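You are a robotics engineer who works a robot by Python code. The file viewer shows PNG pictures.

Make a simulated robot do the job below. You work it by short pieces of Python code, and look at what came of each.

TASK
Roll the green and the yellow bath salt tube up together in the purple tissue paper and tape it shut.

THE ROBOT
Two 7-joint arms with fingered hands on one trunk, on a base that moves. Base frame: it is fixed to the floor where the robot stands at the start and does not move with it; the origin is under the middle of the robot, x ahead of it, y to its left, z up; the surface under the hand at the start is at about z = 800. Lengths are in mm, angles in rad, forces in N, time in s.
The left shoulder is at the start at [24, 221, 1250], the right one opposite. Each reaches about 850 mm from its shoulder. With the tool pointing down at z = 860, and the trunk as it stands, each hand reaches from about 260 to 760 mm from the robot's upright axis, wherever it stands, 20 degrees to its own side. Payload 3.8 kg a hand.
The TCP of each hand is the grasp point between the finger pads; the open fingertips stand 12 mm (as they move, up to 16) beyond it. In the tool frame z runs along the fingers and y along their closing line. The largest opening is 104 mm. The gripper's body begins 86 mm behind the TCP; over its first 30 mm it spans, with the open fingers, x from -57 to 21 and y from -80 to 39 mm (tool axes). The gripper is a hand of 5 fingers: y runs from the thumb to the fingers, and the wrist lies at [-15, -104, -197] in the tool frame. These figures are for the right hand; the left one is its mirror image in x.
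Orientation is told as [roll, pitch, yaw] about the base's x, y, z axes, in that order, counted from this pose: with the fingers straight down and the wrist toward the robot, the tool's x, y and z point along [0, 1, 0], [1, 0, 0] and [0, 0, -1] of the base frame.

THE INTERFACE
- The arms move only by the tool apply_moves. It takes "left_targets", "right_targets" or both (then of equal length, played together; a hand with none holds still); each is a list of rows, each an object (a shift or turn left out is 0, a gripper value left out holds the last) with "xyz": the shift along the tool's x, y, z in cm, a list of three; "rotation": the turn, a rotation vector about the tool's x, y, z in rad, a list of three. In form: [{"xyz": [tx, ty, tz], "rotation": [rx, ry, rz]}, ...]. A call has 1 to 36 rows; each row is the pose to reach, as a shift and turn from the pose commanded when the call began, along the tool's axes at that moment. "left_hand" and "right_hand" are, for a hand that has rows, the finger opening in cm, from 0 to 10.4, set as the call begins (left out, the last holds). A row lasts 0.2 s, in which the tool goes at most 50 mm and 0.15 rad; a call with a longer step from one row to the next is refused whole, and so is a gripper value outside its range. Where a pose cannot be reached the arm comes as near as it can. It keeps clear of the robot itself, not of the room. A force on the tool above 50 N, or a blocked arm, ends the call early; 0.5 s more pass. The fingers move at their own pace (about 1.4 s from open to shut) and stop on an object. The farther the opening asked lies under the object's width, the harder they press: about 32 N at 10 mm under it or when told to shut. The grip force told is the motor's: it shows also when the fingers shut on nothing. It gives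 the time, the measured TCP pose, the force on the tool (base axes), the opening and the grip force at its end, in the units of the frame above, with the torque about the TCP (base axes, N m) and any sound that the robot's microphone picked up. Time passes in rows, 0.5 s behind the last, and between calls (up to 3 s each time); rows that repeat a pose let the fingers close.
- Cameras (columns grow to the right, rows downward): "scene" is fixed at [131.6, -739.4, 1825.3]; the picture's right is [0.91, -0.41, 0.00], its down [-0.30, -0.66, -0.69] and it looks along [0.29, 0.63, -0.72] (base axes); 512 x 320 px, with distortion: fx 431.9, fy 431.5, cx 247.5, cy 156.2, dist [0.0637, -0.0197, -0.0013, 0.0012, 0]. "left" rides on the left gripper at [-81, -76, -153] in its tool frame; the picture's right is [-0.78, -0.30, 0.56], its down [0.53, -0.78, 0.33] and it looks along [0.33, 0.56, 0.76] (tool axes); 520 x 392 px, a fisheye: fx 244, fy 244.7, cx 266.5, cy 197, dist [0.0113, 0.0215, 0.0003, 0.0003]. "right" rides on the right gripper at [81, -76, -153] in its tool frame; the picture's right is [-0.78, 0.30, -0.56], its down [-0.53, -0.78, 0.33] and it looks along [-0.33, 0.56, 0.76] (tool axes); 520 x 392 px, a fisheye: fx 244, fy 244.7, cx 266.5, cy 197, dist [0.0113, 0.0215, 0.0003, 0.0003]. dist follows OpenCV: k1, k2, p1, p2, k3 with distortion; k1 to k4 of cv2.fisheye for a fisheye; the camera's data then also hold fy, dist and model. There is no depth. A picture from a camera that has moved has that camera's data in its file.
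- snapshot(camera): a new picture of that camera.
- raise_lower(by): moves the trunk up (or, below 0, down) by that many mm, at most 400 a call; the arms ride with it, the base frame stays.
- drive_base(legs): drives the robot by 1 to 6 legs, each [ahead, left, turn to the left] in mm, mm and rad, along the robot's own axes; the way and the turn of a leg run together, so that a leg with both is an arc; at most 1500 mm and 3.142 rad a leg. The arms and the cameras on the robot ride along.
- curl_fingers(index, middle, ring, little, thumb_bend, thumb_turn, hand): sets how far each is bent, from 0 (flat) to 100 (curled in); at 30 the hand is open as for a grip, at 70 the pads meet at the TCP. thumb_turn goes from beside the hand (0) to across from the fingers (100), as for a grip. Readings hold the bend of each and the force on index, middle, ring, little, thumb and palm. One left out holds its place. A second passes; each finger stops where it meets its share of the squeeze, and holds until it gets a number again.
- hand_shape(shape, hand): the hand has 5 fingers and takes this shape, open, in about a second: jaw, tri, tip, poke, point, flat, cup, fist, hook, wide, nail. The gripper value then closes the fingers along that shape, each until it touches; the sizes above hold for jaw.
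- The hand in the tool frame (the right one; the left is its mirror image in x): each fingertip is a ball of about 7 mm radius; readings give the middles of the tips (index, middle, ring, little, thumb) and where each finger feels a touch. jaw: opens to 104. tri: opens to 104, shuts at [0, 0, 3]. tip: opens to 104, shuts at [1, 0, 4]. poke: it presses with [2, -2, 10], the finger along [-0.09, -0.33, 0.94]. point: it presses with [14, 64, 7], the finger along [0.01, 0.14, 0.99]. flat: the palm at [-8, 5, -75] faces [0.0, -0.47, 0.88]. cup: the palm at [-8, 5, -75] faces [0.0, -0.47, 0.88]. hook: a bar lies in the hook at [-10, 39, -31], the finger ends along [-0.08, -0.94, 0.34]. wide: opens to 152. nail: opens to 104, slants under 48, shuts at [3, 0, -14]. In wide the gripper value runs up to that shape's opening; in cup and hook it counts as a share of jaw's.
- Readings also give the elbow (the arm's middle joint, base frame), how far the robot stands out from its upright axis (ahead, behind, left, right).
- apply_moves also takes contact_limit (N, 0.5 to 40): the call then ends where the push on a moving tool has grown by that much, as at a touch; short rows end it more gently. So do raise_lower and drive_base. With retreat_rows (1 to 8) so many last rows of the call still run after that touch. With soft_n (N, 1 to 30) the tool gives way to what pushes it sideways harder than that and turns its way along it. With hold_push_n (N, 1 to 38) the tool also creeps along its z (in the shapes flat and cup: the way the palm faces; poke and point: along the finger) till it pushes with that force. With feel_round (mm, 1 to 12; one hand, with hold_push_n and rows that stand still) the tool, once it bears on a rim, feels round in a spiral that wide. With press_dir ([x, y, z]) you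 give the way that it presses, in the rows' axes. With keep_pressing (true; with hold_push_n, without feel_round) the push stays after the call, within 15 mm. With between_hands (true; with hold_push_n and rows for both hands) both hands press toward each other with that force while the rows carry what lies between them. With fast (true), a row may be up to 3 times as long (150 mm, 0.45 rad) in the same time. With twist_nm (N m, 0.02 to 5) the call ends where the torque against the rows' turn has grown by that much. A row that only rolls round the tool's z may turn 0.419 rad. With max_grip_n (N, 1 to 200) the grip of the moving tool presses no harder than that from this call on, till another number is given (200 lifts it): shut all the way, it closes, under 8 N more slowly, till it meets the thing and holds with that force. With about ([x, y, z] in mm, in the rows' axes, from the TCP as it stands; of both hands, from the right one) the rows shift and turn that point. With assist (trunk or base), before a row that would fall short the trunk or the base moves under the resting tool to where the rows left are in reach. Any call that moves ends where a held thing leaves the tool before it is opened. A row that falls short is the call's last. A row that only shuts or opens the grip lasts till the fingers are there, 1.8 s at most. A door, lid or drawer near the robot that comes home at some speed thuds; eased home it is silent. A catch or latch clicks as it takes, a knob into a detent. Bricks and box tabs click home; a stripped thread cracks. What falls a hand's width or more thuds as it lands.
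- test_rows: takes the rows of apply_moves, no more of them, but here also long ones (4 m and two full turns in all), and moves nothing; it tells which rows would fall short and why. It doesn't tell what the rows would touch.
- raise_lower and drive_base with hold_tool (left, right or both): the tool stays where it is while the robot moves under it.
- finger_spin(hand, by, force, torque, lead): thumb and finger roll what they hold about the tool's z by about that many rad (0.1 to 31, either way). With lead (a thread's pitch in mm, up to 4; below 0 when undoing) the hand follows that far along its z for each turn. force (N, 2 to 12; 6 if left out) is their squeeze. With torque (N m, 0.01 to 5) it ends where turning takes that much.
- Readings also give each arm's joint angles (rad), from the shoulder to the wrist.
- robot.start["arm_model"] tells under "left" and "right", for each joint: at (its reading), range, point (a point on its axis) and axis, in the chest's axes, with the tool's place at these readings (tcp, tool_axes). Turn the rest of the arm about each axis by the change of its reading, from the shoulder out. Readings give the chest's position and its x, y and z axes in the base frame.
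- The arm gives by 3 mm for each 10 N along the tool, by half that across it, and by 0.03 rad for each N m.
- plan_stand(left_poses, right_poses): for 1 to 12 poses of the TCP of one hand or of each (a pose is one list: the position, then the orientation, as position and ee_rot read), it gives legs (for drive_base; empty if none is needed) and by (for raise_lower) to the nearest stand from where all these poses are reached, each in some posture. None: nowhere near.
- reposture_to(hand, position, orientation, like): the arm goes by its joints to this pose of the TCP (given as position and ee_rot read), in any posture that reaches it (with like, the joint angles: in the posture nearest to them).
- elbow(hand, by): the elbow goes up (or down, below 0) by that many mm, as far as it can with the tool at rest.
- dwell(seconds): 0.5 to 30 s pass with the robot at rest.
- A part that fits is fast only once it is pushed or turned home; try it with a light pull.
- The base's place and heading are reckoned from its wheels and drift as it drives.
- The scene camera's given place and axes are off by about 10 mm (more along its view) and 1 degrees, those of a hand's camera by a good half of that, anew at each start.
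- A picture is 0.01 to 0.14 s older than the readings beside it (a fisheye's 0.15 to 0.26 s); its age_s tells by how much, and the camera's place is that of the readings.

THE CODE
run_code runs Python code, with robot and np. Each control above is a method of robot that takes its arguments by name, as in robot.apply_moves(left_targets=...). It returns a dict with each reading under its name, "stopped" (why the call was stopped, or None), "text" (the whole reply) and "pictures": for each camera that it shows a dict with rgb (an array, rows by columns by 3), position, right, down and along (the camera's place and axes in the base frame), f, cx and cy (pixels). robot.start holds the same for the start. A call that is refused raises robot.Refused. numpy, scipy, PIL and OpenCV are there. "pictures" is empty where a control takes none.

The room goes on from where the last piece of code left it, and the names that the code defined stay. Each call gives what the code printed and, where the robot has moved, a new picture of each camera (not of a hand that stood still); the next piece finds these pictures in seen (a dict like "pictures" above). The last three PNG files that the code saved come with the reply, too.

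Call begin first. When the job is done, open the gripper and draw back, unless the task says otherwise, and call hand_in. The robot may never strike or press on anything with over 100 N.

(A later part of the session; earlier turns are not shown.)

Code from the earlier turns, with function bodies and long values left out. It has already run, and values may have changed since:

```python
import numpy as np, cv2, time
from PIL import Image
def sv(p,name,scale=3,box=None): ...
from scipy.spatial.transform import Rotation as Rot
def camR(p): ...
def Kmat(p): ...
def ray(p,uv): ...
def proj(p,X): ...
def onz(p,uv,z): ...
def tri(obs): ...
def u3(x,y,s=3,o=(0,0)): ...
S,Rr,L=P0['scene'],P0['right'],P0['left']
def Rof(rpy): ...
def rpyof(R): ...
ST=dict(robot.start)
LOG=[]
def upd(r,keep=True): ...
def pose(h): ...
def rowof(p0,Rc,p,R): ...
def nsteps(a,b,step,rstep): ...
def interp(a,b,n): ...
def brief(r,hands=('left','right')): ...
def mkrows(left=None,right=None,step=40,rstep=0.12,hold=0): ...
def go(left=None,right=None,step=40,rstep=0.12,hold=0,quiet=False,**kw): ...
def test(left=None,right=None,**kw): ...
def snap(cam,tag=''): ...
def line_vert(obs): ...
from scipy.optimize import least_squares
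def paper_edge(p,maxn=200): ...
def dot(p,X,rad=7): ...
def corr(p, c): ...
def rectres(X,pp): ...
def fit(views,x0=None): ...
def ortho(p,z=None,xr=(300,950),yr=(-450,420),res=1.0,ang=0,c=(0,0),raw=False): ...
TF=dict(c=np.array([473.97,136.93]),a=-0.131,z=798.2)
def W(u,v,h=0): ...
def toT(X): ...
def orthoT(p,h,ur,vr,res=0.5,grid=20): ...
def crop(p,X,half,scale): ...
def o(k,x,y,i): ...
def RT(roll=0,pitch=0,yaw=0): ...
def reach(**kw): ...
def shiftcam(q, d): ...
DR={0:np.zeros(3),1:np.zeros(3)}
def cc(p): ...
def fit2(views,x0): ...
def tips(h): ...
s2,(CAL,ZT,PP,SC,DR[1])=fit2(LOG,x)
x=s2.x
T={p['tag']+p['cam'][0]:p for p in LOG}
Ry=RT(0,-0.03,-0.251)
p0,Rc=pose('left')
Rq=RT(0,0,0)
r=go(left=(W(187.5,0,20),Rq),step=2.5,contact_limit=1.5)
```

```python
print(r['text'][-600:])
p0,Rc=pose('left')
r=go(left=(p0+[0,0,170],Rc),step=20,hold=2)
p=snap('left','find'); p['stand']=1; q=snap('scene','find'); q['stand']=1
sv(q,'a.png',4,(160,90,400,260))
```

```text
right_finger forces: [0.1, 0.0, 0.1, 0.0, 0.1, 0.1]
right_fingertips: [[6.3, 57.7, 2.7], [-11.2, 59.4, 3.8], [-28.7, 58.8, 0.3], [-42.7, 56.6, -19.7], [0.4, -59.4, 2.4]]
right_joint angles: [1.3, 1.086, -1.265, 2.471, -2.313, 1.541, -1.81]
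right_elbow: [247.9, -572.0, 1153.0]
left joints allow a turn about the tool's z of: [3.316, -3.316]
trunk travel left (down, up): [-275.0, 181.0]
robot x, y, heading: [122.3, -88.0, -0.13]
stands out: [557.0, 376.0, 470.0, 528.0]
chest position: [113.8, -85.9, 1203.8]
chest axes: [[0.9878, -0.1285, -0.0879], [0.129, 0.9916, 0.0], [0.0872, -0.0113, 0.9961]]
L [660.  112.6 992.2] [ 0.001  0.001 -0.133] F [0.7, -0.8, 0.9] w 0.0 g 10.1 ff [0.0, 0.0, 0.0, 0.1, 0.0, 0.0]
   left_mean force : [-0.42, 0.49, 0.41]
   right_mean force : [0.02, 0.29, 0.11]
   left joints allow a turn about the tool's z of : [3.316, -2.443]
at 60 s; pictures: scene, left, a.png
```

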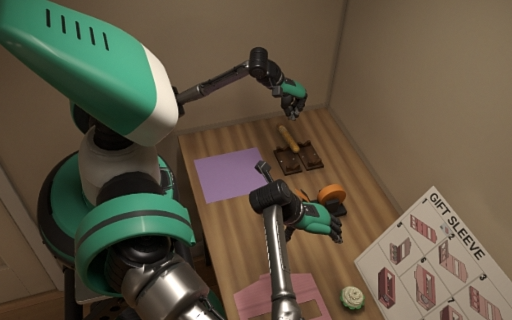

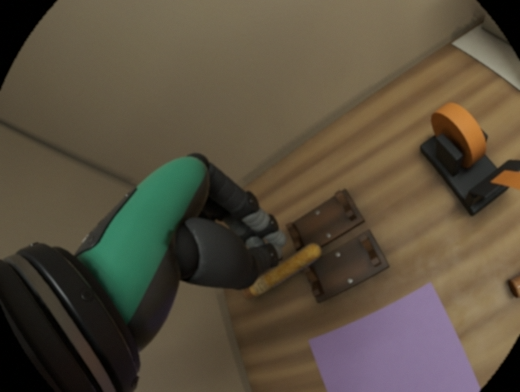

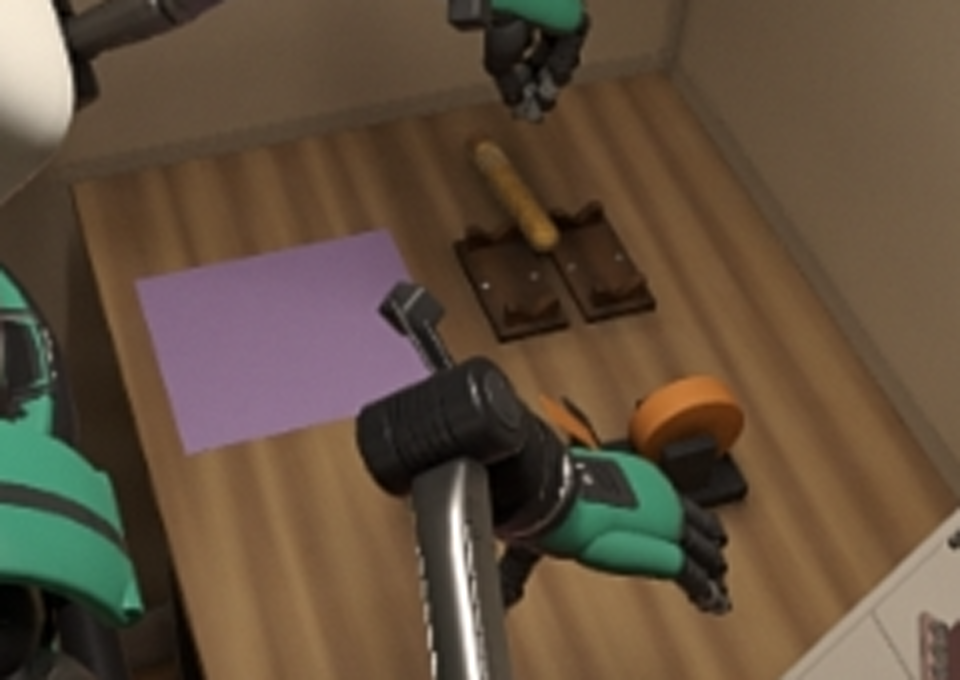

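```python
print(toT(ST['left_elbow']),ST['left_joint angles'],ST['stands out'])
# left wall from the table's left edge in earlier views
print('left edge',toT(onz(cc(L),[u3(892,1053),u3(765,470)],ZT)),toT(onz(cc(T['r1r']),[(30,85),(215,42)],ZT)))
r=go(left=(W(215,0,170),RT(0,0,0)),step=20,hold=2,left_hand=10)
p2=snap('left','find2'); p2['stand']=1
print(toT(ST['left_elbow']),ST['stands out'])
sv(p2,'a.png',4,(180,170,420,330)); sv(p,'b.png',4,(180,170,420,330))
```

```text
[-165.861  139.534  207.344] [0.545, 0.707, -0.197, 2.037, 0.632, -1.628, 0.435] [557.0, 376.0, 484.0, 528.0]
left edge [[-137.4    226.613    0.   ]
 [ 370.346  223.937    0.   ]] [[ 27.18  217.508   0.   ]
 [433.303 225.683   0.   ]]
L [689.1 109.1 971.8] [ 0.001  0.001 -0.133] F [0.6, -0.3, -0.6] w 97.4 g 0.0 ff [0.0, 0.0, 0.0, 0.1, 0.1, 0.0]
   left_mean force : [0.13, -0.23, -0.16]
   right_mean force : [0.2, 0.14, 0.0]
   left joints allow a turn about the tool's z of : [3.142, -0.873]
[-152.582  129.427  204.244] [617.0, 376.0, 473.0, 528.0]
at 62 s; pictures: scene, left, a.png, b.png
```

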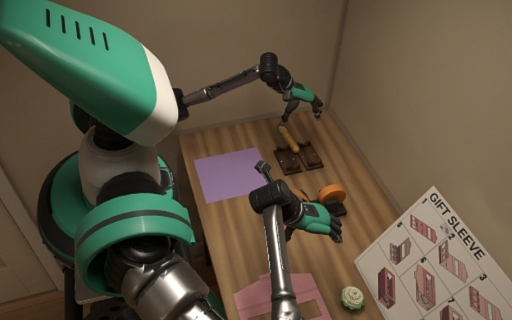

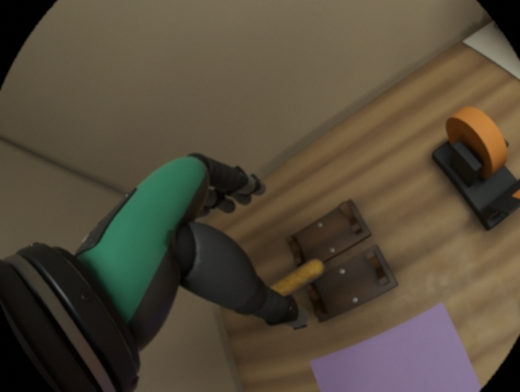

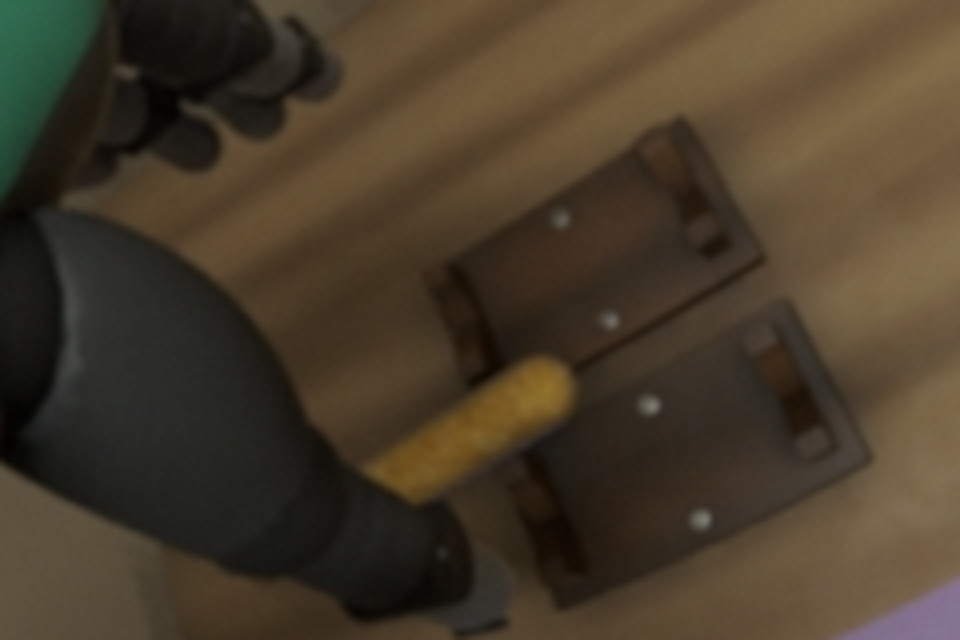

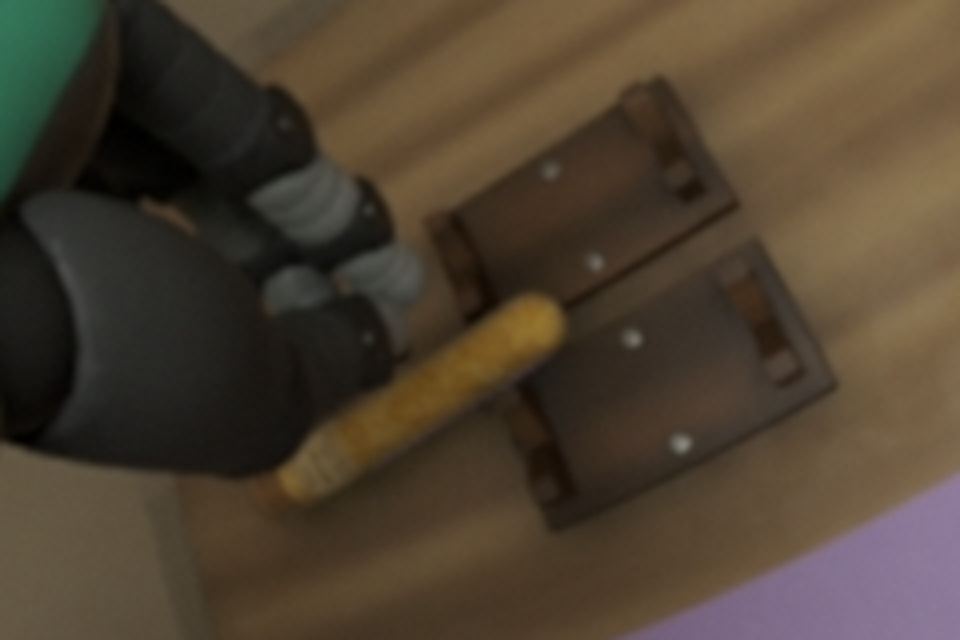

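```python
E1=tri([(cc(q),u3(545,237,4,(160,90))),(cc(p),u3(537,324,4,(180,170))),(cc(p2),u3(545,388,4,(180,170)))])
E2=tri([(cc(q),u3(486,152,4,(160,90))),(cc(p),u3(296,480,4,(180,170)))])
print(E1,toT(E1[0]),E2,toT(E2[0]),np.linalg.norm(E1[0]-E2[0]))
AM=robot.start['arm_model']
def chest(): return np.array(ST['chest position'],float),np.array(ST['chest axes'],float).T
def fk(h,qj,ch=None):
    m=AM[h]; R=np.eye(3); t=np.zeros(3); pts=[]; ax=[]
    for i in range(7):
        P=np.array(m['point'][i]); a=np.array(m['axis'][i]); a=a/np.linalg.norm(a)
        pts.append(R@P+t); ax.append(R@a)
        Ri=Rot.from_rotvec(a*(qj[i]-m['at'][i])).as_matrix()
        t=R@(P-Ri@P)+t; R=R@Ri
    c,C=ch or chest()
    return c+C@(R@np.array(m['tcp'])+t),C@R@np.array(m['tool_axes']).T,c+np.array(pts)@C.T,np.array(ax)@C.T
def ik(h,p,R,q0,ch=None,n=60):
    qj=np.array(q0,float); rg=np.array(AM[h]['range'])
    for it in range(n):
        pp,RR,pts,ax=fk(h,qj,ch)
        U,_,Vt=np.linalg.svd(RR); RR=U@Vt
        e=np.r_[(p-pp)/300,Rot.from_matrix(R@RR.T).as_rotvec()]
        if np.linalg.norm(e)<1e-4: break
        J=np.vstack([np.cross(ax,pp-pts).T/300,ax.T])
        e2=e*min(1,0.15/np.linalg.norm(e))
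        qj=np.clip(qj+J.T@np.linalg.solve(J@J.T+1e-4*np.eye(6),e2),rg[:,0],rg[:,1])
    return qj,np.linalg.norm(e),fk(h,qj,ch)[2][3]
for h in('left','right'):
    a=fk(h,ST[h+'_joint angles']); print(a[0],ST[h+'_position'],a[2][3],ST[h+'_elbow'])
for v in (40,80):
    a=ik('left',W(222,v,35),RT(-0.2,0,0),ST['left_joint angles']); print(a[0],a[1],toT(a[2]))
```

```text
(array([699.3, 130.2, 828.2]), array([0.1, 1. , 1.1])) [223.038  23.637  25.944] (array([706.7, 251.7, 821.4]), array([0.1, 0.3])) [214.046 145.029  19.144] 121.91492935649843
[689.314 108.472 973.014] [689.1, 109.1, 971.8] [ 340.82   283.783 1009.116] [341.3, 285.5, 1006.5]
[ 489.583 -275.966  990.748] [490.5, -275.4, 991.1] [ 245.606 -573.285 1152.348] [247.9, -572.0, 1153.0]
[ 0.326  0.647 -0.134  1.652  0.749 -1.122  0.213] 6.414414809186236e-06 [-206.564  125.426  176.397]
[ 0.322  0.686 -0.077  1.584  0.835 -1.107  0.112] 6.442967088893778e-05 [-209.128  135.71   183.846]
at 62 s; pictures: none, as the robot has not moved
```

```python
print('cab1',toT(tri([(cc(T['r4r']),(441,129)),(cc(T['r3r']),(503,176))])[0]),tri([(cc(T['r4r']),(441,129)),(cc(T['r3r']),(503,176))])[1])
print('table right end',toT(onz(cc(Rr),[u3(1108,1000),u3(1090,1170)],ZT)))
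sv(T['r4r'],'a.png',3,(250,60,520,330))
```

```text
cab1 [  234.594 -1492.054   156.544] [0.9 1.1]
table right end [[ 121.498 -866.804    0.   ]
 [ -60.259 -923.43     0.   ]]
at 62 s; pictures: a.png
```

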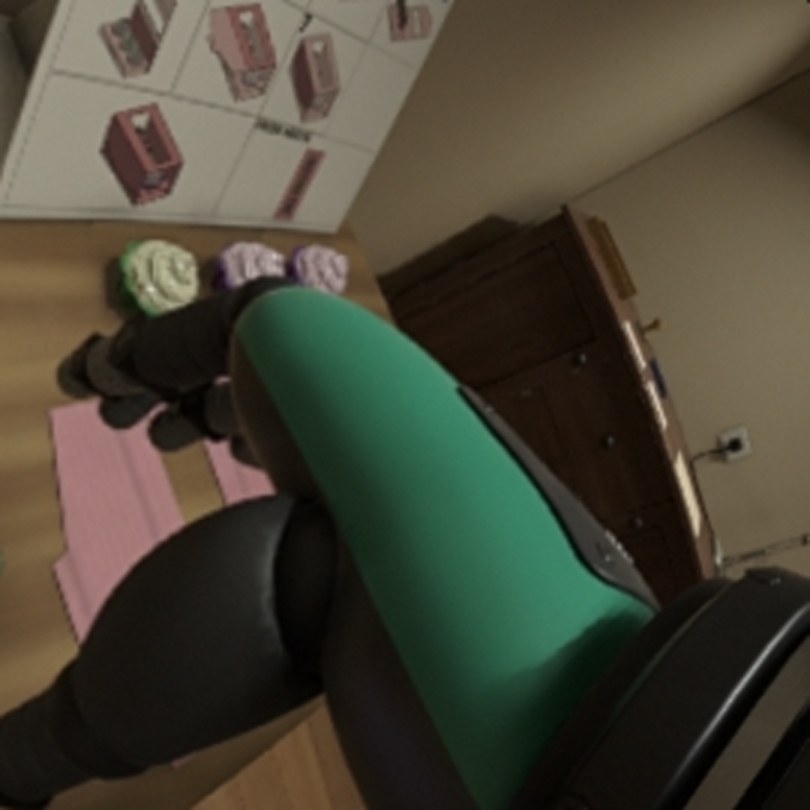

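```python
r=upd(robot.drive_base(legs=[[-50,-85,0]])); brief(r); print(ST['robot x, y, heading'],toT(ST['left_elbow']))
STAND=2; DR[2]=DR[1].copy()
_snap=snap
def snap(cam,tag=''):
    p=_snap(cam,tag); p['stand']=STAND; return p
def elb(h,p,R):
    qj=np.array(ST[h+'_joint angles']); 
    for pp,RR in interp(pose(h),(p,R),8): qj,e,el=ik(h,pp,RR,qj)
    return qj.round(2),round(e,4),toT(el).round(0)
tg=(W(170,90,130),RT(0,0,0))
print(elb('left',*tg),reach(left=tg))
```

```text
L [628.2  30.  971.6] [-0.001  0.001 -0.133] F [1.0, -0.5, -0.2] w 98.5 g 0.1 ff [0.0, 0.0, 0.0, 0.0, 0.1, 0.1]
R [ 429.3 -353.4  990.5] [ 0.003 -0.001 -0.135] F [0.4, -0.5, 0.9] w 103.7 g 0.0 ff [0.0, 0.0, 0.0, 0.0, 0.0, 0.1]
[58.0, -166.3, -0.132] [-203.511   39.872  202.544]
(array([ 0.43,  0.85,  0.01,  1.6 ,  0.85, -1.3 ,  0.01]), np.float64(0.0), array([-247.,   87.,  226.])) ok
at 63 s; pictures: scene, right, left
```

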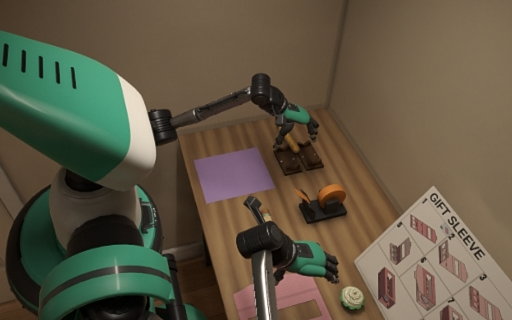

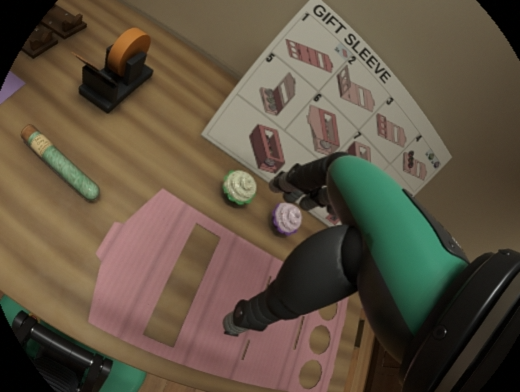

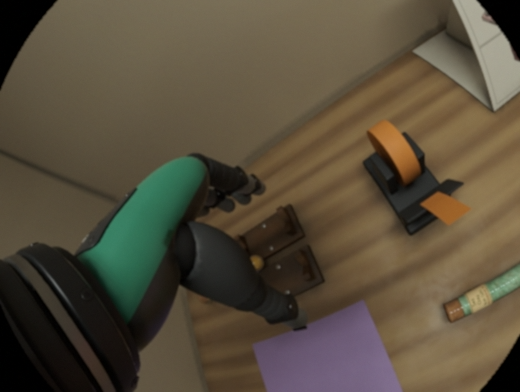

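```python
r=go(left=(W(170,110,120),RT(0,0,0.2)),hold=2,left_hand=5); print(toT(ST['left_elbow']),ST['stands out'])
p3=snap('left','find3')
def refit_drift(views):
    for p in views: p['edge']=paper_edge(p) if PAPER_OK else np.zeros((0,2)); p['dots']=[dot(cc(p),X,4) for X in SC]
    def res(d):
        R=[]
        for p in views:
            q=shiftcam(corr(p,CAL[p['cam']]),d*[1,1,.001])
            if len(p['edge']):
                X=onz(q,p['edge'],ZT); R.append(rectres(X,PP)/np.linalg.norm(X-q['position'],axis=1)*p['f']*0.35)
            for i,dd in enumerate(p['dots']):
                if dd is not None: R.append(proj(q,SC[i])[0]-dd)
        R.append(d*[.05,.05,.1]); return np.concatenate(R)
    s=least_squares(res,np.zeros(3),loss='soft_l1',f_scale=0.5); print('drift',s.x,np.sqrt(np.mean(s.fun**2))); return s.x*[1,1,.001]
PAPER_OK=True
DR[2]=refit_drift([p3])
sv(p3,'a.png',4,(200,130,440,290))
```

```text
L [659.3 224.9 923.9] [0.005 0.    0.065] F [0.1, -0.1, 0.7] w 50.3 g 0.2 ff [0.0, 0.0, 0.1, 0.0, 0.0, 0.1]
   left_mean force : [0.35, 0.63, 0.35]
   right_mean force : [0.03, -0.61, 0.32]
   left joints allow a turn about the tool's z of : [1.571, -2.269]
[-247.49    82.146  223.644] [611.0, 362.0, 529.0, 528.0]
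drift [-0.173 -0.118 -2.411] 0.09250880387034582
at 65 s; pictures: scene, left, a.png
```

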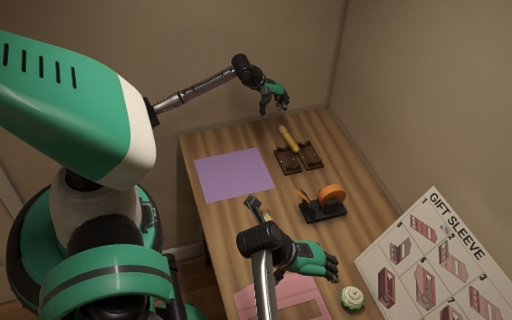

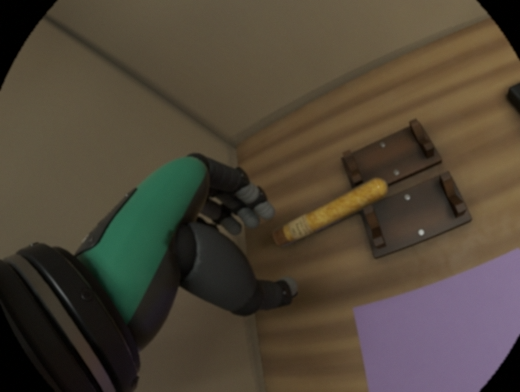

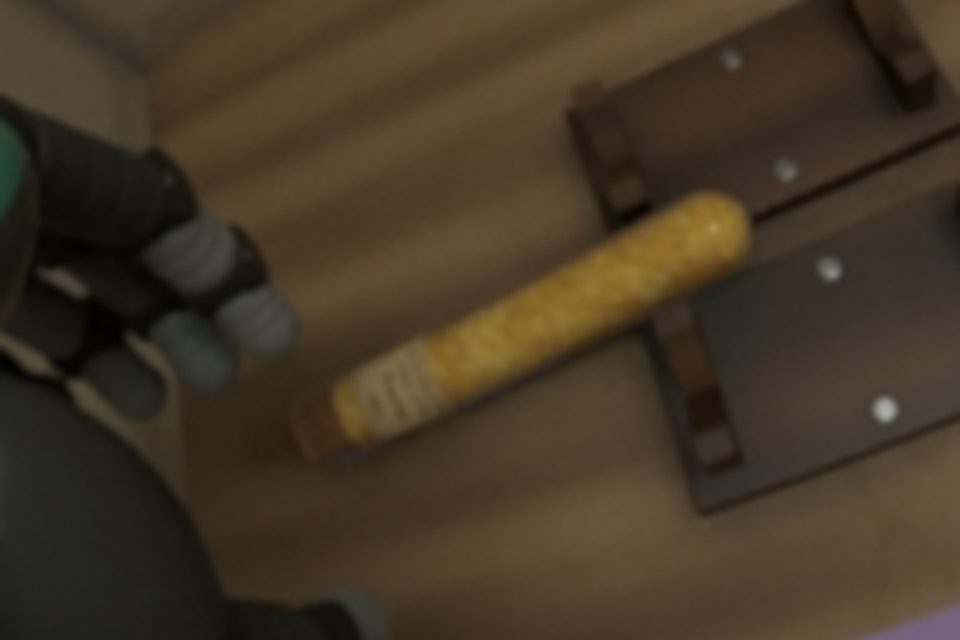

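```python
E1=tri([(cc(q),u3(545,237,4,(160,90))),(cc(p),u3(537,324,4,(180,170))),(cc(p2),u3(545,388,4,(180,170))),(cc(p3),u3(712,228,4,(200,130)))])
E2=tri([(cc(q),u3(486,152,4,(160,90))),(cc(p),u3(296,480,4,(180,170))),(cc(p3),u3(360,412,4,(200,130)))])
print(E1,toT(E1[0]),E2,toT(E2[0]),np.linalg.norm(E1[0]-E2[0]))
print(toT(onz(cc(p3),u3(305,432,4,(200,130)),ZT+11)))
def uncc(X):
    # true base frame -> reckoned frame of this stand
    d=DR[STAND]; Rz=Rot.from_rotvec([0,0,-d[2]]).as_matrix()
    return Rz@(np.array(X,float)-[470+d[0],d[1],0])+[470,0,0]
```

```text
(array([700.4, 131.3, 826.3]), array([0.2, 1.3, 0.9, 1. ])) [223.98   24.875  24.044] (array([706.4, 250.7, 822.6]), array([0.1, 0.4, 0.5])) [213.883 143.998  20.344] 119.60790107681011
[[218.462 169.707  11.   ]]
at 65 s; pictures: none, as the robot has not moved
```

```python
tl=(W(-55,0,60),RT(0,0,0)); tr=(W(-50,-240,130),RT(0,0,0.9))
print(elb('left',*tl),reach(left=tl)); print(elb('right',*tr),reach(right=tr))
print(toT(ST['chest position']),toT([*ST['robot x, y, heading'][:2],0]))
```

```text
(array([-0.66,  0.57,  0.53,  2.43,  0.69, -1.15,  0.14]), np.float64(0.0), array([-484.,   36.,  207.])) ok
(array([ 1.28,  0.39, -1.51,  2.16, -2.4 ,  1.27, -2.25]), np.float64(0.0), array([ -74., -658.,  297.])) ok
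[-377.57  -353.986  401.744] [-372.523 -356.229 -802.256]
at 65 s; pictures: scene
```

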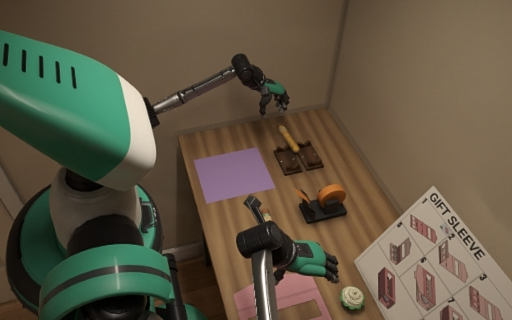

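```python
Ry=RT(-0.085,0,0.043)
wp=[(uncc(W(221.4,86,80)),Ry),(uncc(W(221.4,86,16.5)),Ry)]
print(elb('left',*wp[1]),reach(left=wp))
r=go(left=wp[0],step=20,hold=1,left_hand=4.6)
r=go(left=wp[1],step=5,hold=2,contact_limit=2)
p4=snap('left','pre'); print(toT(ST['left_position']),toT(ST['left_elbow']))
def overlay(p,pts,name,scale=3,box=None,col=(0,255,255)):
    box=box or (0,0,p['rgb'].shape[1],p['rgb'].shape[0])
    im=cv2.resize(np.ascontiguousarray(p['rgb'][box[1]:box[3],box[0]:box[2]]),None,fx=scale,fy=scale,interpolation=cv2.INTER_CUBIC)
    if len(pts):
        for uv in proj(cc(p),pts):
            cv2.circle(im,(int((uv[0]-box[0]+0.5)*scale),int((uv[1]-box[1]+0.5)*scale)),2,col,-1)
    if name: Image.fromarray(im).save(name)
    return im
overlay(p4,[W(224-6*t,25+141*t,23.5-12*t) for t in np.linspace(0,1,11)],'a.png',3,(180,130,440,330));
```

```text
(array([ 0.57,  0.66, -0.12,  1.17,  0.8 , -1.03, -0.12]), np.float64(0.0), array([-207.,   45.,  206.])) ok
L [705.6 191.  882.2] [-0.089 -0.002 -0.091] F [0.3, 0.3, 0.4] w 45.3 g 0.0 ff [0.1, 0.1, 0.0, 0.1, 0.0, 0.1]
   left joints allow a turn about the tool's z of : [0.873, -1.92]
L [706.1 193.3 819.2] [-0.088 -0.002 -0.09 ] F [-1.2, 0.3, 0.7] w 45.3 g 0.1 ff [0.0, 0.0, 0.1, 0.1, 0.0, 0.0]
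   left_mean force : [-0.3, 0.31, 0.02]
   right_mean force : [-0.02, -0.11, 0.17]
   left joints allow a turn about the tool's z of : [0.698, -1.745]
[221.298  87.078  16.944] [-207.759   45.149  203.544]
at 70 s; pictures: scene, left, a.png
```

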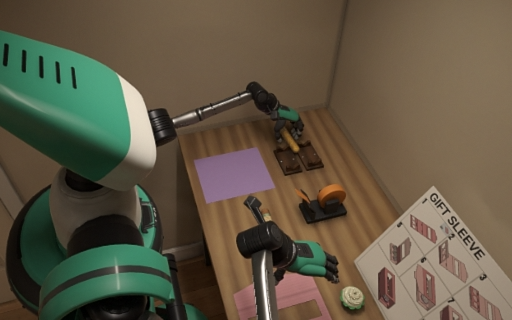

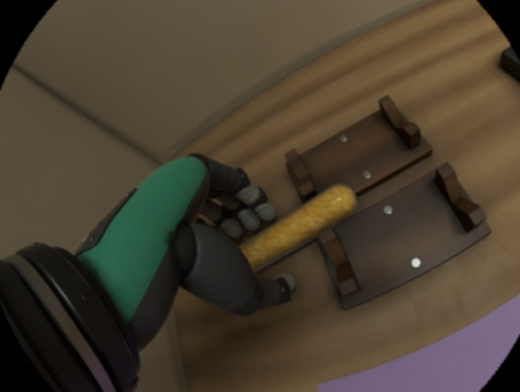

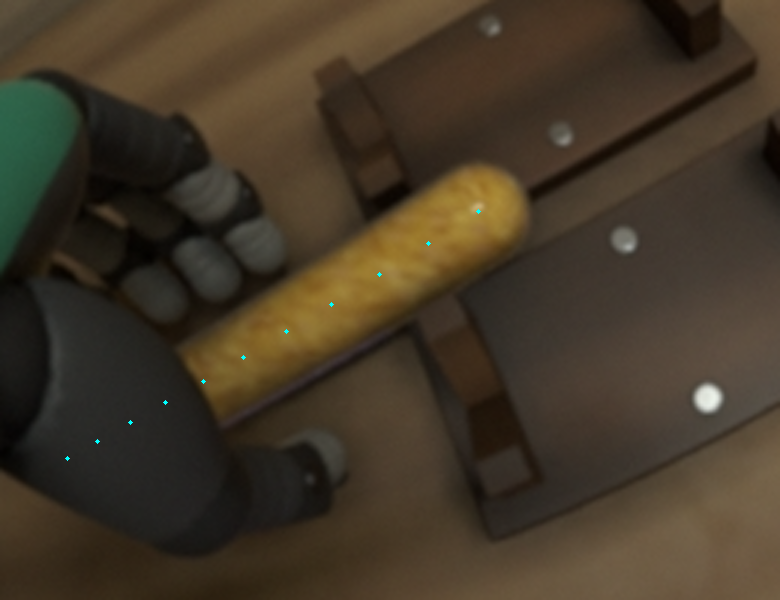

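```python
def ok(r): return not r['stopped']
p0,Rc=pose('left')
r=go(left=(p0-[0,0,1.5],Rc),hold=1,quiet=True)
r=go(left=pose('left'),hold=5,left_hand=0,max_grip_n=10); print(ST['left_fingertips'])
p0,Rc=pose('left')
r=go(left=(p0+[0,0,45],Rc),step=10,hold=1); print(ST['left_fingertips'])
p5=snap('left','held')
if ok(r):
    r=go(left=[(uncc(W(110,40,60)),RT(0,0,0)),(uncc(W(20,-2.5,24)),RT(0,0,0))],step=20,hold=1); print(ST['left_fingertips'])
if ok(r):
    r=go(left=(uncc(W(20,-2.5,7)),RT(0,0,0)),step=2,contact_limit=1.5); print(ST['left_fingertips'],toT(ST['left_position']))
```

```text
L [706.2 194.3 817.4] [-0.089 -0.003 -0.089] F [0.6, 0.1, -0.2] w 17.5 g 10.2 ff [5.1, 2.3, 1.8, 0.1, 9.7, 0.0]
   left_mean force : [-0.06, -0.11, -0.12]
   left_touch : [[-7.4, 11.4, 2.6], [9.2, 9.4, 2.9], [26.7, 8.4, -0.1], None, [0.2, -13.4, 2.3]]
   right_mean force : [-0.06, 0.07, 0.06]
   left joints allow a turn about the tool's z of : [0.698, -1.745]
[[-6.5, 16.0, 3.3], [10.5, 14.3, 3.8], [27.9, 13.2, 0.6], [41.7, 11.9, -12.2], [0.0, -19.2, 2.5]]
L [705.9 191.9 862.1] [-0.09  -0.001 -0.087] F [-0.5, -0.5, -1.0] w 17.5 g 10.0 ff [5.3, 2.4, 1.7, 0.0, 9.5, 0.1]
   left_touch : [[-6.8, 11.1, 3.0], [10.2, 9.0, 3.3], [27.1, 8.3, 0.1], None, [-0.6, -14.0, 2.3]]
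   left joints allow a turn about the tool's z of : [0.873, -1.92]
[[-6.5, 16.0, 3.3], [10.5, 14.3, 3.8], [27.9, 13.2, 0.6], [41.7, 11.9, -12.2], [-1.5, -18.8, 3.0]]
L [495.2 134.8 825.5] [ 0.008 -0.005 -0.142] F [-0.3, 0.1, -0.4] w 18.1 g 9.9 ff [5.9, 2.2, 1.9, 0.0, 10.0, 0.0]
   left_touch : [[-6.3, 10.9, 2.9], [9.8, 9.0, 3.6], [27.1, 8.3, -0.4], None, [1.1, -13.9, 1.3]]
   left joints allow a turn about the tool's z of : [3.491, -2.094]
[[-6.3, 14.8, 3.7], [10.5, 14.3, 3.8], [27.4, 12.3, 1.1], [41.7, 11.9, -12.2], [0.1, -19.8, 2.8]]
STOPPED: stopped in row 9 (left hand): the force on the tool changed by as much as was asked; the commanded pose now lies on the row's line, as far along as the tool got
L [493.4 131.  813.5] [-0.002  0.    -0.135] F [-0.6, 0.0, 0.2] w 17.0 g 10.0 ff [5.8, 2.6, 1.9, 0.0, 10.5, 0.1]
   left_touch : [[-6.7, 10.0, 3.0], [10.7, 9.2, 2.2], [26.9, 8.5, 0.3], None, [0.4, -14.0, 2.4]]
   left joints allow a turn about the tool's z of : [3.491, -2.269]
   stopped in row 9 (left hand) : the force on the tool changed by as much as was asked; the commanded pose now lies on the row's line, as far along as the tool got
[[-6.3, 14.8, 3.7], [10.5, 14.3, 3.8], [27.4, 12.3, 1.1], [41.9, 11.8, -12.1], [0.1, -19.8, 2.8]] [18.898 -3.236 11.244]
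at 80 s; pictures: scene, left
```

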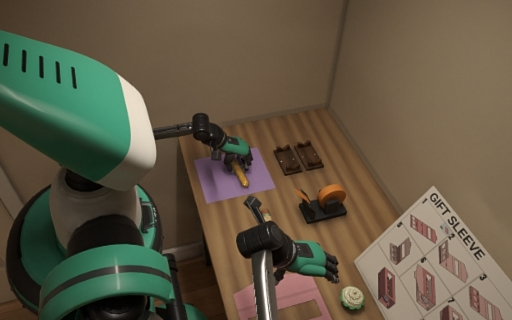

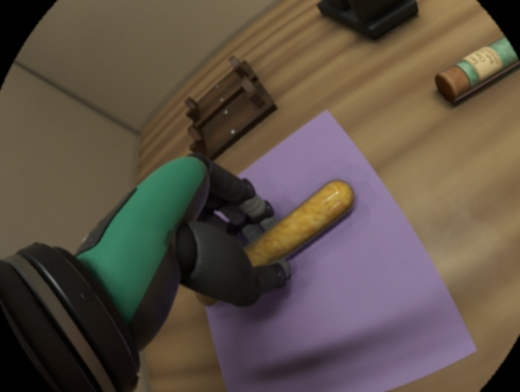

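```python
r=go(left=pose('left'),hold=2,left_hand=2.3,quiet=True)
r=go(left=pose('left'),hold=2,left_hand=3.6,quiet=True)
p0,Rc=pose('left')
r=go(left=[(p0+[0,0,30],Rc),(W(60,0,130),Rc)],step=15,hold=1)
p6=snap('left','placed')
Image.fromarray(orthoT(p6,11,(-130,130),(-120,120),0.4)).save('a.png')
r=upd(robot.drive_base(legs=[[-120,40,0]])); brief(r); print(toT([*ST['robot x, y, heading'][:2],0]),toT(ST['left_elbow']))
STAND=3; DR[3]=DR[2].copy()
```

```text
L [532.9 130.5 932.2] [ 0.003  0.008 -0.137] F [0.8, 0.7, -0.2] w 36.0 g 0.1 ff [0.0, 0.0, 0.0, 0.0, 0.1, 0.0]
   left joints allow a turn about the tool's z of : [3.491, -1.047]
L [419.4 184.2 932.8] [ 0.003  0.008 -0.137] F [0.2, -0.5, -0.1] w 36.0 g 0.1 ff [0.0, 0.0, 0.1, 0.1, 0.0, 0.0]
R [ 316.3 -297.4  989.9] [ 0.003  0.001 -0.135] F [-0.7, 0.5, -1.1] w 103.7 g 0.0 ff [0.0, 0.0, 0.0, 0.0, 0.0, 0.1]
[-490.681 -316.141 -802.256] [-465.922  131.646  212.044]
at 87 s; pictures: scene, right, left, a.png
```

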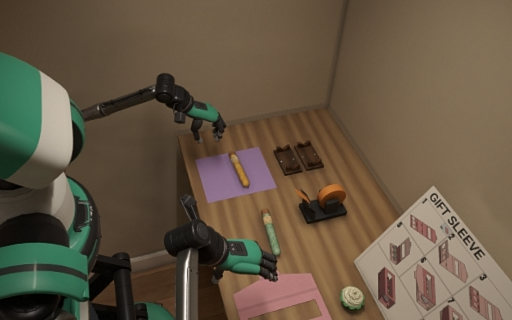

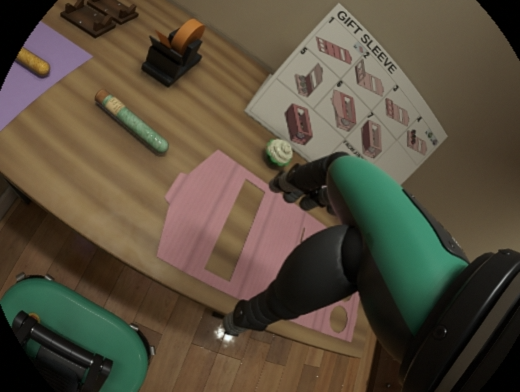

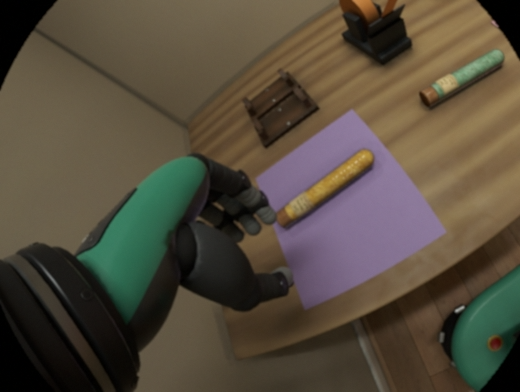

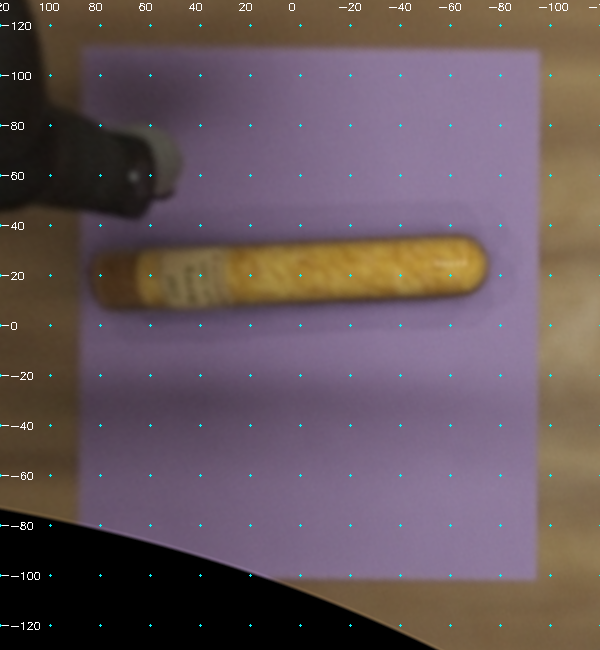

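```python
print(ST['left_joint angles'])
r=go(left=(W(-60,-10,60),RT(0,0,0)),step=20,hold=1,left_hand=2.0); print(toT(ST['left_elbow']),ST['left_joint angles'])
r=upd(robot.elbow(hand='left',by=-40)); brief(r,['left']); print(toT(ST['left_elbow']),ST['left_joint angles'])
tr=(W(-90,-290,110),RT(0,-0.25,1.0))
print(elb('right',*tr),reach(right=tr))
```

```text
[-0.08, 0.862, 0.264, 2.196, 0.791, -1.377, 0.311]
L [412.7 135.3 862.1] [ 0.     0.001 -0.138] F [0.2, 0.2, -0.5] w 19.3 g 0.1 ff [0.0, 0.1, 0.0, 0.0, 0.0, 0.0]
   left joints allow a turn about the tool's z of : [3.665, -1.745]
[-472.065  106.997  186.344] [-0.096, 0.766, 0.038, 2.185, 0.553, -1.258, 0.4]
L [412.8 135.4 862.3] [-0.002 -0.001 -0.138] F [-0.6, -0.2, -0.7] w 19.9 g 0.0 ff [0.0, 0.0, 0.1, 0.1, 0.0, 0.1]
[-470.381   53.64   145.544] [-0.072, 0.518, 0.126, 2.183, 0.461, -1.365, 0.197]
(array([ 1.21,  0.85, -1.51,  2.18, -2.39,  0.68, -2.6 ]), np.float64(0.0001), array([-262., -735.,  308.])) ok
at 90 s; pictures: scene, left
```

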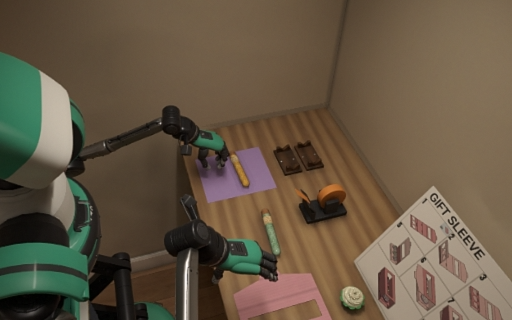

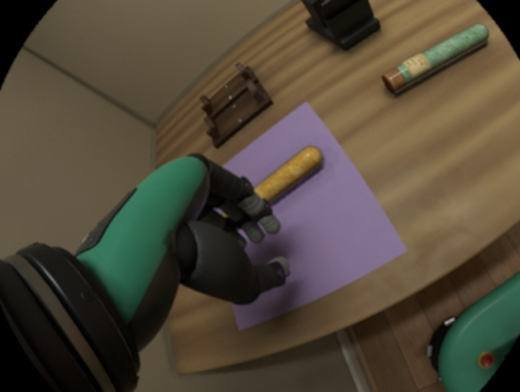

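```python
r=go(right=tr,hold=1)
pr=snap('right','side0'); pl=snap('left','side0')
DR[3]=refit_drift([pr,pl])
r=go(left=(uncc(W(-55,-6,20)),RT(0,0,0)),step=15,hold=1,quiet=True)
r=go(left=(uncc(W(-55,-6,6)),RT(0,0,0)),step=1.5,contact_limit=1.5); print(toT(ST['left_position']))
p0,Rc=pose('left')
r=go(left=[(p0,Rc),(p0,Rc),(p0,Rc),(p0+W(-60,0)-W(0,0),Rc)],step=4,hold=2,hold_push_n=2.5); print(toT(ST['left_position']))
pr=snap('right','side1'); sv(pr,'a.png',3,(0,40,300,330))
```

```text
R [ 345.1 -139.2  913.4] [-0.002 -0.254  0.865] F [0.4, 0.0, 0.2] w 103.7 g 0.1 ff [0.0, 0.1, 0.0, 0.0, 0.0, 0.0]
   right joints allow a turn about the tool's z of : [6.283, -0.175]
drift [-4.731  1.669 -1.631] 5.970172108512643
STOPPED: stopped in row 8 (left hand): the force on the tool changed by as much as was asked; the commanded pose now lies on the row's line, as far along as the tool got
L [425.6 136.8 812.1] [ 0.002  0.002 -0.127] F [0.5, 0.2, 0.4] w 20.6 g 0.1 ff [0.0, 0.0, 0.1, 0.0, 0.0, 0.1]
   left joints allow a turn about the tool's z of : [3.491, -2.269]
   stopped in row 8 (left hand) : the force on the tool changed by as much as was asked; the commanded pose now lies on the row's line, as far along as the tool got
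[-49.067  -6.598   9.844]
L [365.3 144.7 812.6] [ 0.002  0.001 -0.127] F [0.3, -0.6, 1.6] w 18.8 g 0.1 ff [0.1, 0.1, 0.1, 0.0, 0.1, 0.0]
   left_mean force : [0.39, -0.42, 3.27]
   right_mean force : [-0.16, -0.18, 0.29]
   left joints allow a turn about the tool's z of : [3.665, -1.92]
[-109.882   -6.872   10.344]
at 100 s; pictures: scene, right, left, a.png
```

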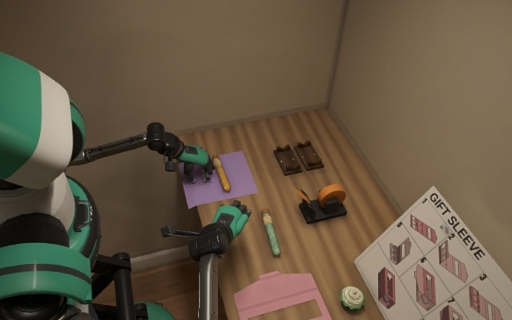

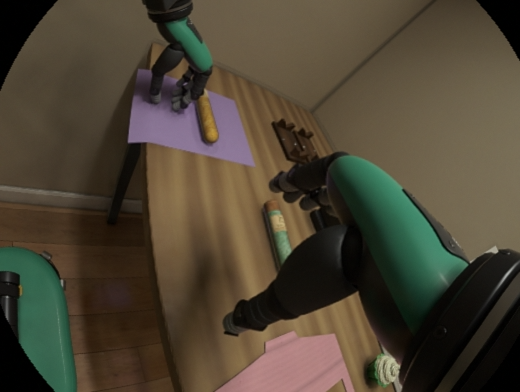

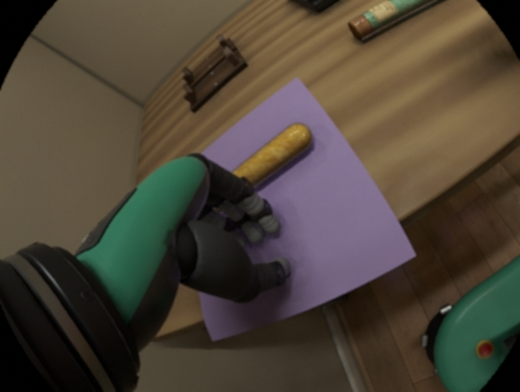

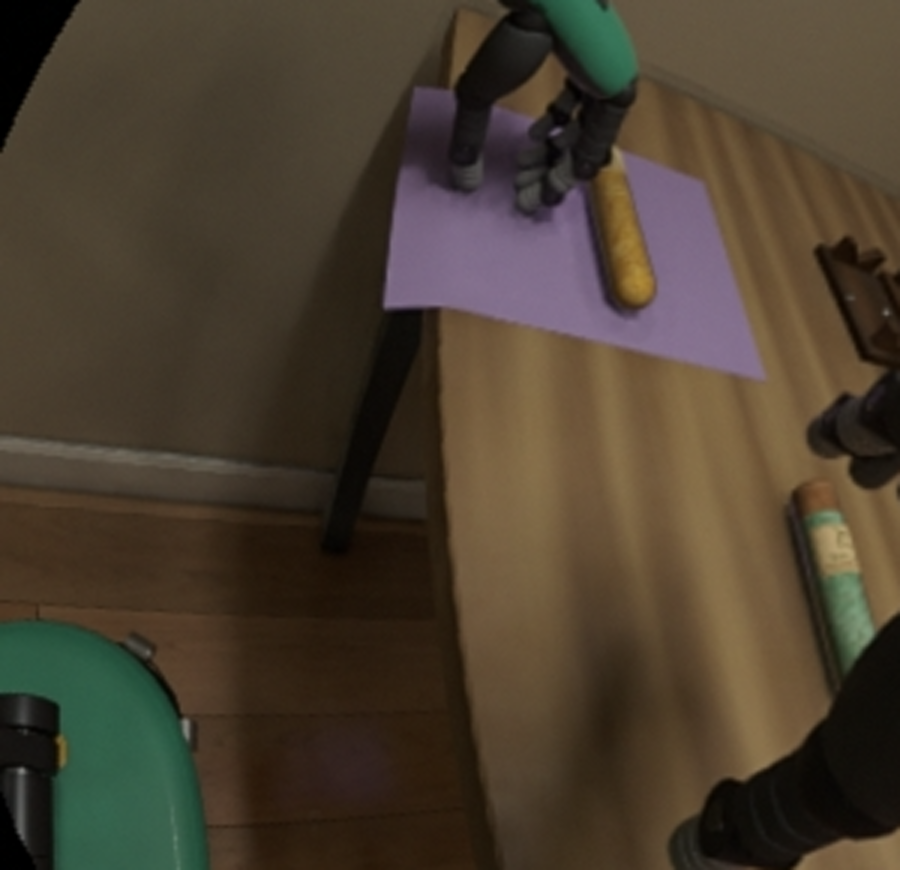

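```python
DR[3]=np.zeros(3)
V3=[p for p in LOG if p['tag']=='side0']
for p in V3:
    e=paper_edge(p); X=onz(cc(p),e,ZT); p['edge']=e[np.abs(rectres(X,PP))<6]; p['dots']=[dot(cc(p),X,3) for X in SC]; print(p['cam'],len(e),len(p['edge']),p['dots'])
def res(d):
    R=[]
    for p in V3:
        q=shiftcam(corr(p,CAL[p['cam']]),d*[1,1,.001])
        X=onz(q,p['edge'],ZT); R.append(rectres(X,PP)/np.linalg.norm(X-q['position'],axis=1)*p['f']*0.35)
        for i,dd in enumerate(p['dots']):
            if dd is not None: R.append(proj(q,SC[i])[0]-dd)
    R.append(d*[.05,.05,.1]); return np.concatenate(R)
s3=least_squares(res,np.zeros(3),loss='soft_l1',f_scale=0.5); print(s3.x,np.sqrt(np.mean(s3.fun**2)))
DR[3]=s3.x*[1,1,.001]
pl=snap('left','side1')
sv(pl,'a.png',4,(290,60,470,290))
for nm,a,b in(('near right',u3(384,307,3,(0,40)),(415.5,256.5)),('far right',u3(766,379,3,(0,40)),(297.5,78.5)),('near left',u3(414,88,3,(0,40)),(212,341))):
    X,e=tri([(cc(pr),a),(cc(pl),b)]); print(nm,toT(X),e)
print('edge',toT(onz(cc(pr),[u3(440,330,3,(0,40)),u3(450,550,3,(0,40))],ZT)))
```

```text
right 170 85 [(np.float64(284.4092269315358), np.float64(137.93348938969368)), (np.float64(296.02100651931227), np.float64(143.13448065993944)), (np.float64(304.7418729790549), np.float64(146.54181349943696)), None]
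left 139 111 [(np.float64(239.2872771653749), np.float64(119.99807471413078)), (np.float64(233.7469118861689), np.float64(105.73478450718682)), (np.float64(229.94166282575), np.float64(96.3318126986468)), None]
[-4.363  2.267  1.816] 0.362914281756669
near right [-168.918  -90.966  -12.856] [0.2 0.4]
far right [ 52.426 -94.962  -4.056] [0.2 0.3]
near left [-164.997  107.863  -12.556] [0.1 0.2]
edge [[-145.089 -111.205    0.   ]
 [-145.933 -217.86     0.   ]]
at 100 s; pictures: a.png
```

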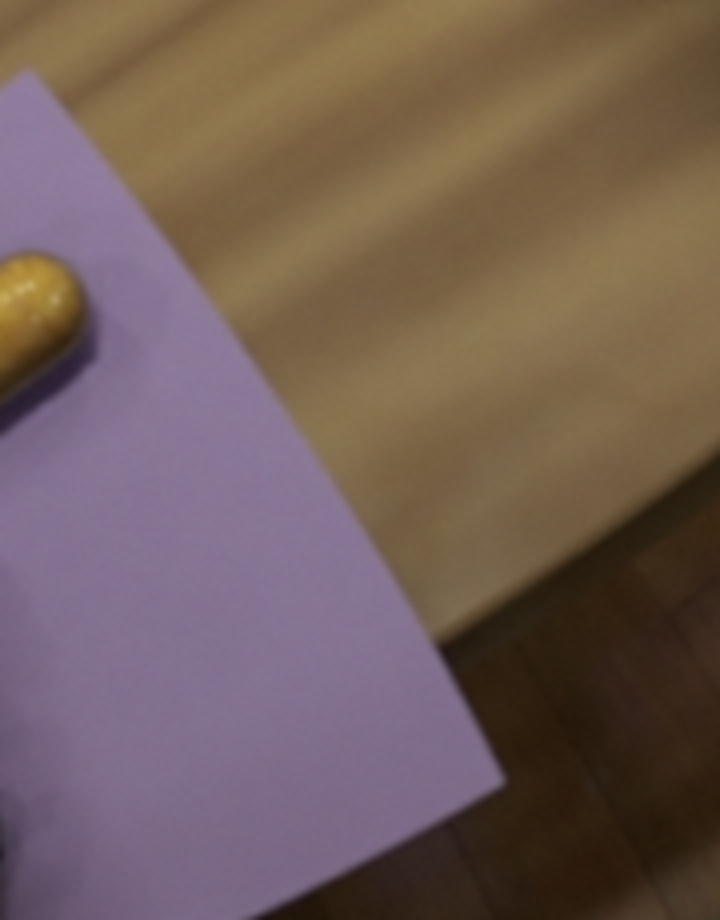

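```python
tags=('start','a1','r0','r1','r2','r3','r4','r5','s1a','l0','l1','l2','l4','l5','find','find2','find3','pre','held','placed','side0')
VV=[p for p in LOG if p['tag'] in tags and not(p['cam']=='scene' and p['tag']!='start')]
for p in VV:
    if p['stand']>=1:
        e=paper_edge(p)
        if len(e):
            X=onz(cc(p),e,ZT); e=e[np.abs(rectres(X,PP))<4]
        p['edge']=e; p['dots']=[dot(cc(p),X,3) for X in SC]
k6=np.array([1,1,1,.001,.001,.001])
def un(x): return {'scene':x[0:6]*k6,'right':x[6:12]*k6,'left':x[12:18]*k6},x[18],x[19:24],x[24:36].reshape(4,3),{0:np.zeros(3),1:x[36:39]*[1,1,.001],2:x[39:42]*[1,1,.001],3:x[42:45]*[1,1,.001]},x[45:].reshape(-1,6)
def res(x):
    C,zt,pp,sc,D,N=un(x); R=[]
    for p,nz in zip(VV,N):
        q=corr(p,C[p['cam']]+nz*k6)
        if p['cam']!='scene': q=shiftcam(q,D[p['stand']])
        if len(p['edge']):
            X=onz(q,p['edge'],zt); R.append(rectres(X,pp)/np.linalg.norm(X-q['position'],axis=1)*p['f']*0.8)
        for i,d in enumerate(p['dots']):
            if d is not None: R.append((proj(q,sc[i])[0]-d)*2.5)
    R+= [x[0:6]/[10,10,15,15,15,15],x[6:12]/[4,4,6,9,9,9],x[12:18]/[4,4,6,9,9,9],[(zt-801.6)/0.5],x[36:45]/5,(N/[.6,.6,.6,2,2,2]).ravel()]
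    return np.concatenate(R)
x0=np.r_[x[:39],0,0,0,0,0,0,np.zeros(6*len(VV))]
t=time.time(); s4=least_squares(res,x0,loss='soft_l1',f_scale=1.5,max_nfev=30); print(time.time()-t)
CAL,ZT,PP,SC,DR,NZ=un(s4.x)
print(np.sqrt(np.mean(s4.fun**2)),CAL,ZT,PP,SC,DR,NZ.std(0),sep='\n')
TF.update(c=PP[:2].copy(),a=PP[2],z=ZT)
for nm,a,b in(('near right',u3(384,307,3,(0,40)),(415.5,256.5)),('far right',u3(766,379,3,(0,40)),(297.5,78.5)),('near left',u3(414,88,3,(0,40)),(212,341))):
    X,e=tri([(cc(pr),a),(cc(pl),b)]); print(nm,toT(X),e)
```

```text
37.730304479599
0.2260242304687915
{'scene': array([-0.912, -2.996, -5.521,  0.013,  0.   , -0.007]), 'right': array([ 3.963, -2.767,  4.811, -0.002, -0.004, -0.005]), 'left': array([-3.288,  0.544,  0.838,  0.007, -0.   ,  0.003])}
801.55422889381
[475.672 136.146  -0.136 220.791 190.453]
[[637.659 113.565 809.302]
 [679.028 108.013 809.469]
 [711.705 103.595 809.114]
 [752.623  97.838 810.258]]
{0: array([0., 0., 0.]), 1: array([ 0.492,  1.045, -0.002]), 2: array([ 0.474,  0.698, -0.001]), 3: array([-5.031,  2.264, -0.001])}
[0.37  0.241 0.616 0.874 0.814 0.86 ]
near right [-169.626  -90.643  -11.354] [0.4 0.9]
far right [ 50.802 -94.921  -3.554] [0.4 0.6]
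near left [-164.863  110.067  -15.354] [0.3 0.6]
at 100 s; pictures: none, as the robot has not moved
```

```python
def Wc(u,v,h=0): return uncc(W(u,v,h))
def RT(roll=0,pitch=0,yaw=0): return Rof([roll,pitch,TF['a']+yaw-DR[STAND][2]])
def tcc(X):
    d=DR[STAND]; Rz=Rot.from_rotvec([0,0,d[2]]).as_matrix()
    return toT((np.array(X,float)-[470,0,0])@Rz.T+[470+d[0],d[1],0])
def PT(h): return tcc(ST[h+'_position']).round(1)
def tipsT(h): return tcc(tips(h)).round(1)
def rpyT(h): return (np.array(ST[h+'_ee_rot'])-[0,0,TF['a']-DR[STAND][2]]).round(3)
def brief(r,hands=('left','right')):
    if r.get('stopped'): print('STOPPED:',r['stopped'][:150])
    for h in hands:
        if h+'_position' in r:
            print(h[0].upper(),PT(h),rpyT(h),'F',r.get(h+'_mean force',r.get(h+'_contact_force')),'w',r.get(h+'_gripper_width'),'g',r.get(h+'_gripper_force'),'ff',r.get(h+'_finger forces'),'el',tcc(r[h+'_elbow']).round(0))
    known=('stopped','text','time_s','pictures','trunk travel left (down, up)','robot x, y, heading','stands out','chest position','chest axes')
    sk=('position','ee_rot','contact_force','ft_torque','gripper_width','gripper_force','shape','bend','finger forces','fingertips','joint angles','elbow','mean force','touch')
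    for k,v in r.items():
        if k in known or any(k==h+'_'+s for h in('left','right') for s in sk) or 'joints allow' in k or k.startswith('stopped in'): continue
        print('  ',k,':',v)
p0,Rc=pose('left')
r=go(left=(p0+[0,0,50],Rc),step=10,hold=1)
r=go(right=(Wc(-100,-540,170),RT(0,0,0.3)))
Rg=RT(0,0,-0.086)
wp=[(Wc(-20,-150,90),RT()),(Wc(39,-253,60),Rg)]
print(elb('left',*wp[1]),reach(left=wp))
r=go(left=wp,step=25,hold=2,left_hand=4.2)
pg=snap('left','green'); Image.fromarray(orthoT(pg,11,(0,90),(-350,-160),0.3)).save('a.png')
```

```text
L [-115.    -5.2   60.6] [ 0.001 -0.002  0.009] F [-0.6, 0.5, -0.2] w 19.0 g 0.0 ff [0.0, 0.0, 0.0, 0.0, 0.0, 0.1] el [-527.   55.  156.]
R [-102.3 -540.5  169.8] [ 0.001 -0.001  0.301] F [-0.5, -0.7, -0.1] w 103.7 g 0.1 ff [0.1, 0.0, 0.0, 0.1, 0.0, 0.1] el [-423. -825.  392.]
(array([ 0.48,  0.12, -0.51,  1.74,  0.03, -1.43,  0.44]), np.float64(0.0), array([-322.,  -71.,  142.])) ok
L [  37.7 -253.9   59.7] [-0.004  0.    -0.088] F [0.24, -0.49, -0.13] w 40.8 g 0.0 ff [0.1, 0.1, 0.0, 0.0, 0.0, 0.0] el [-316.  -46.  150.]
at 107 s; pictures: scene, right, left, a.png
```

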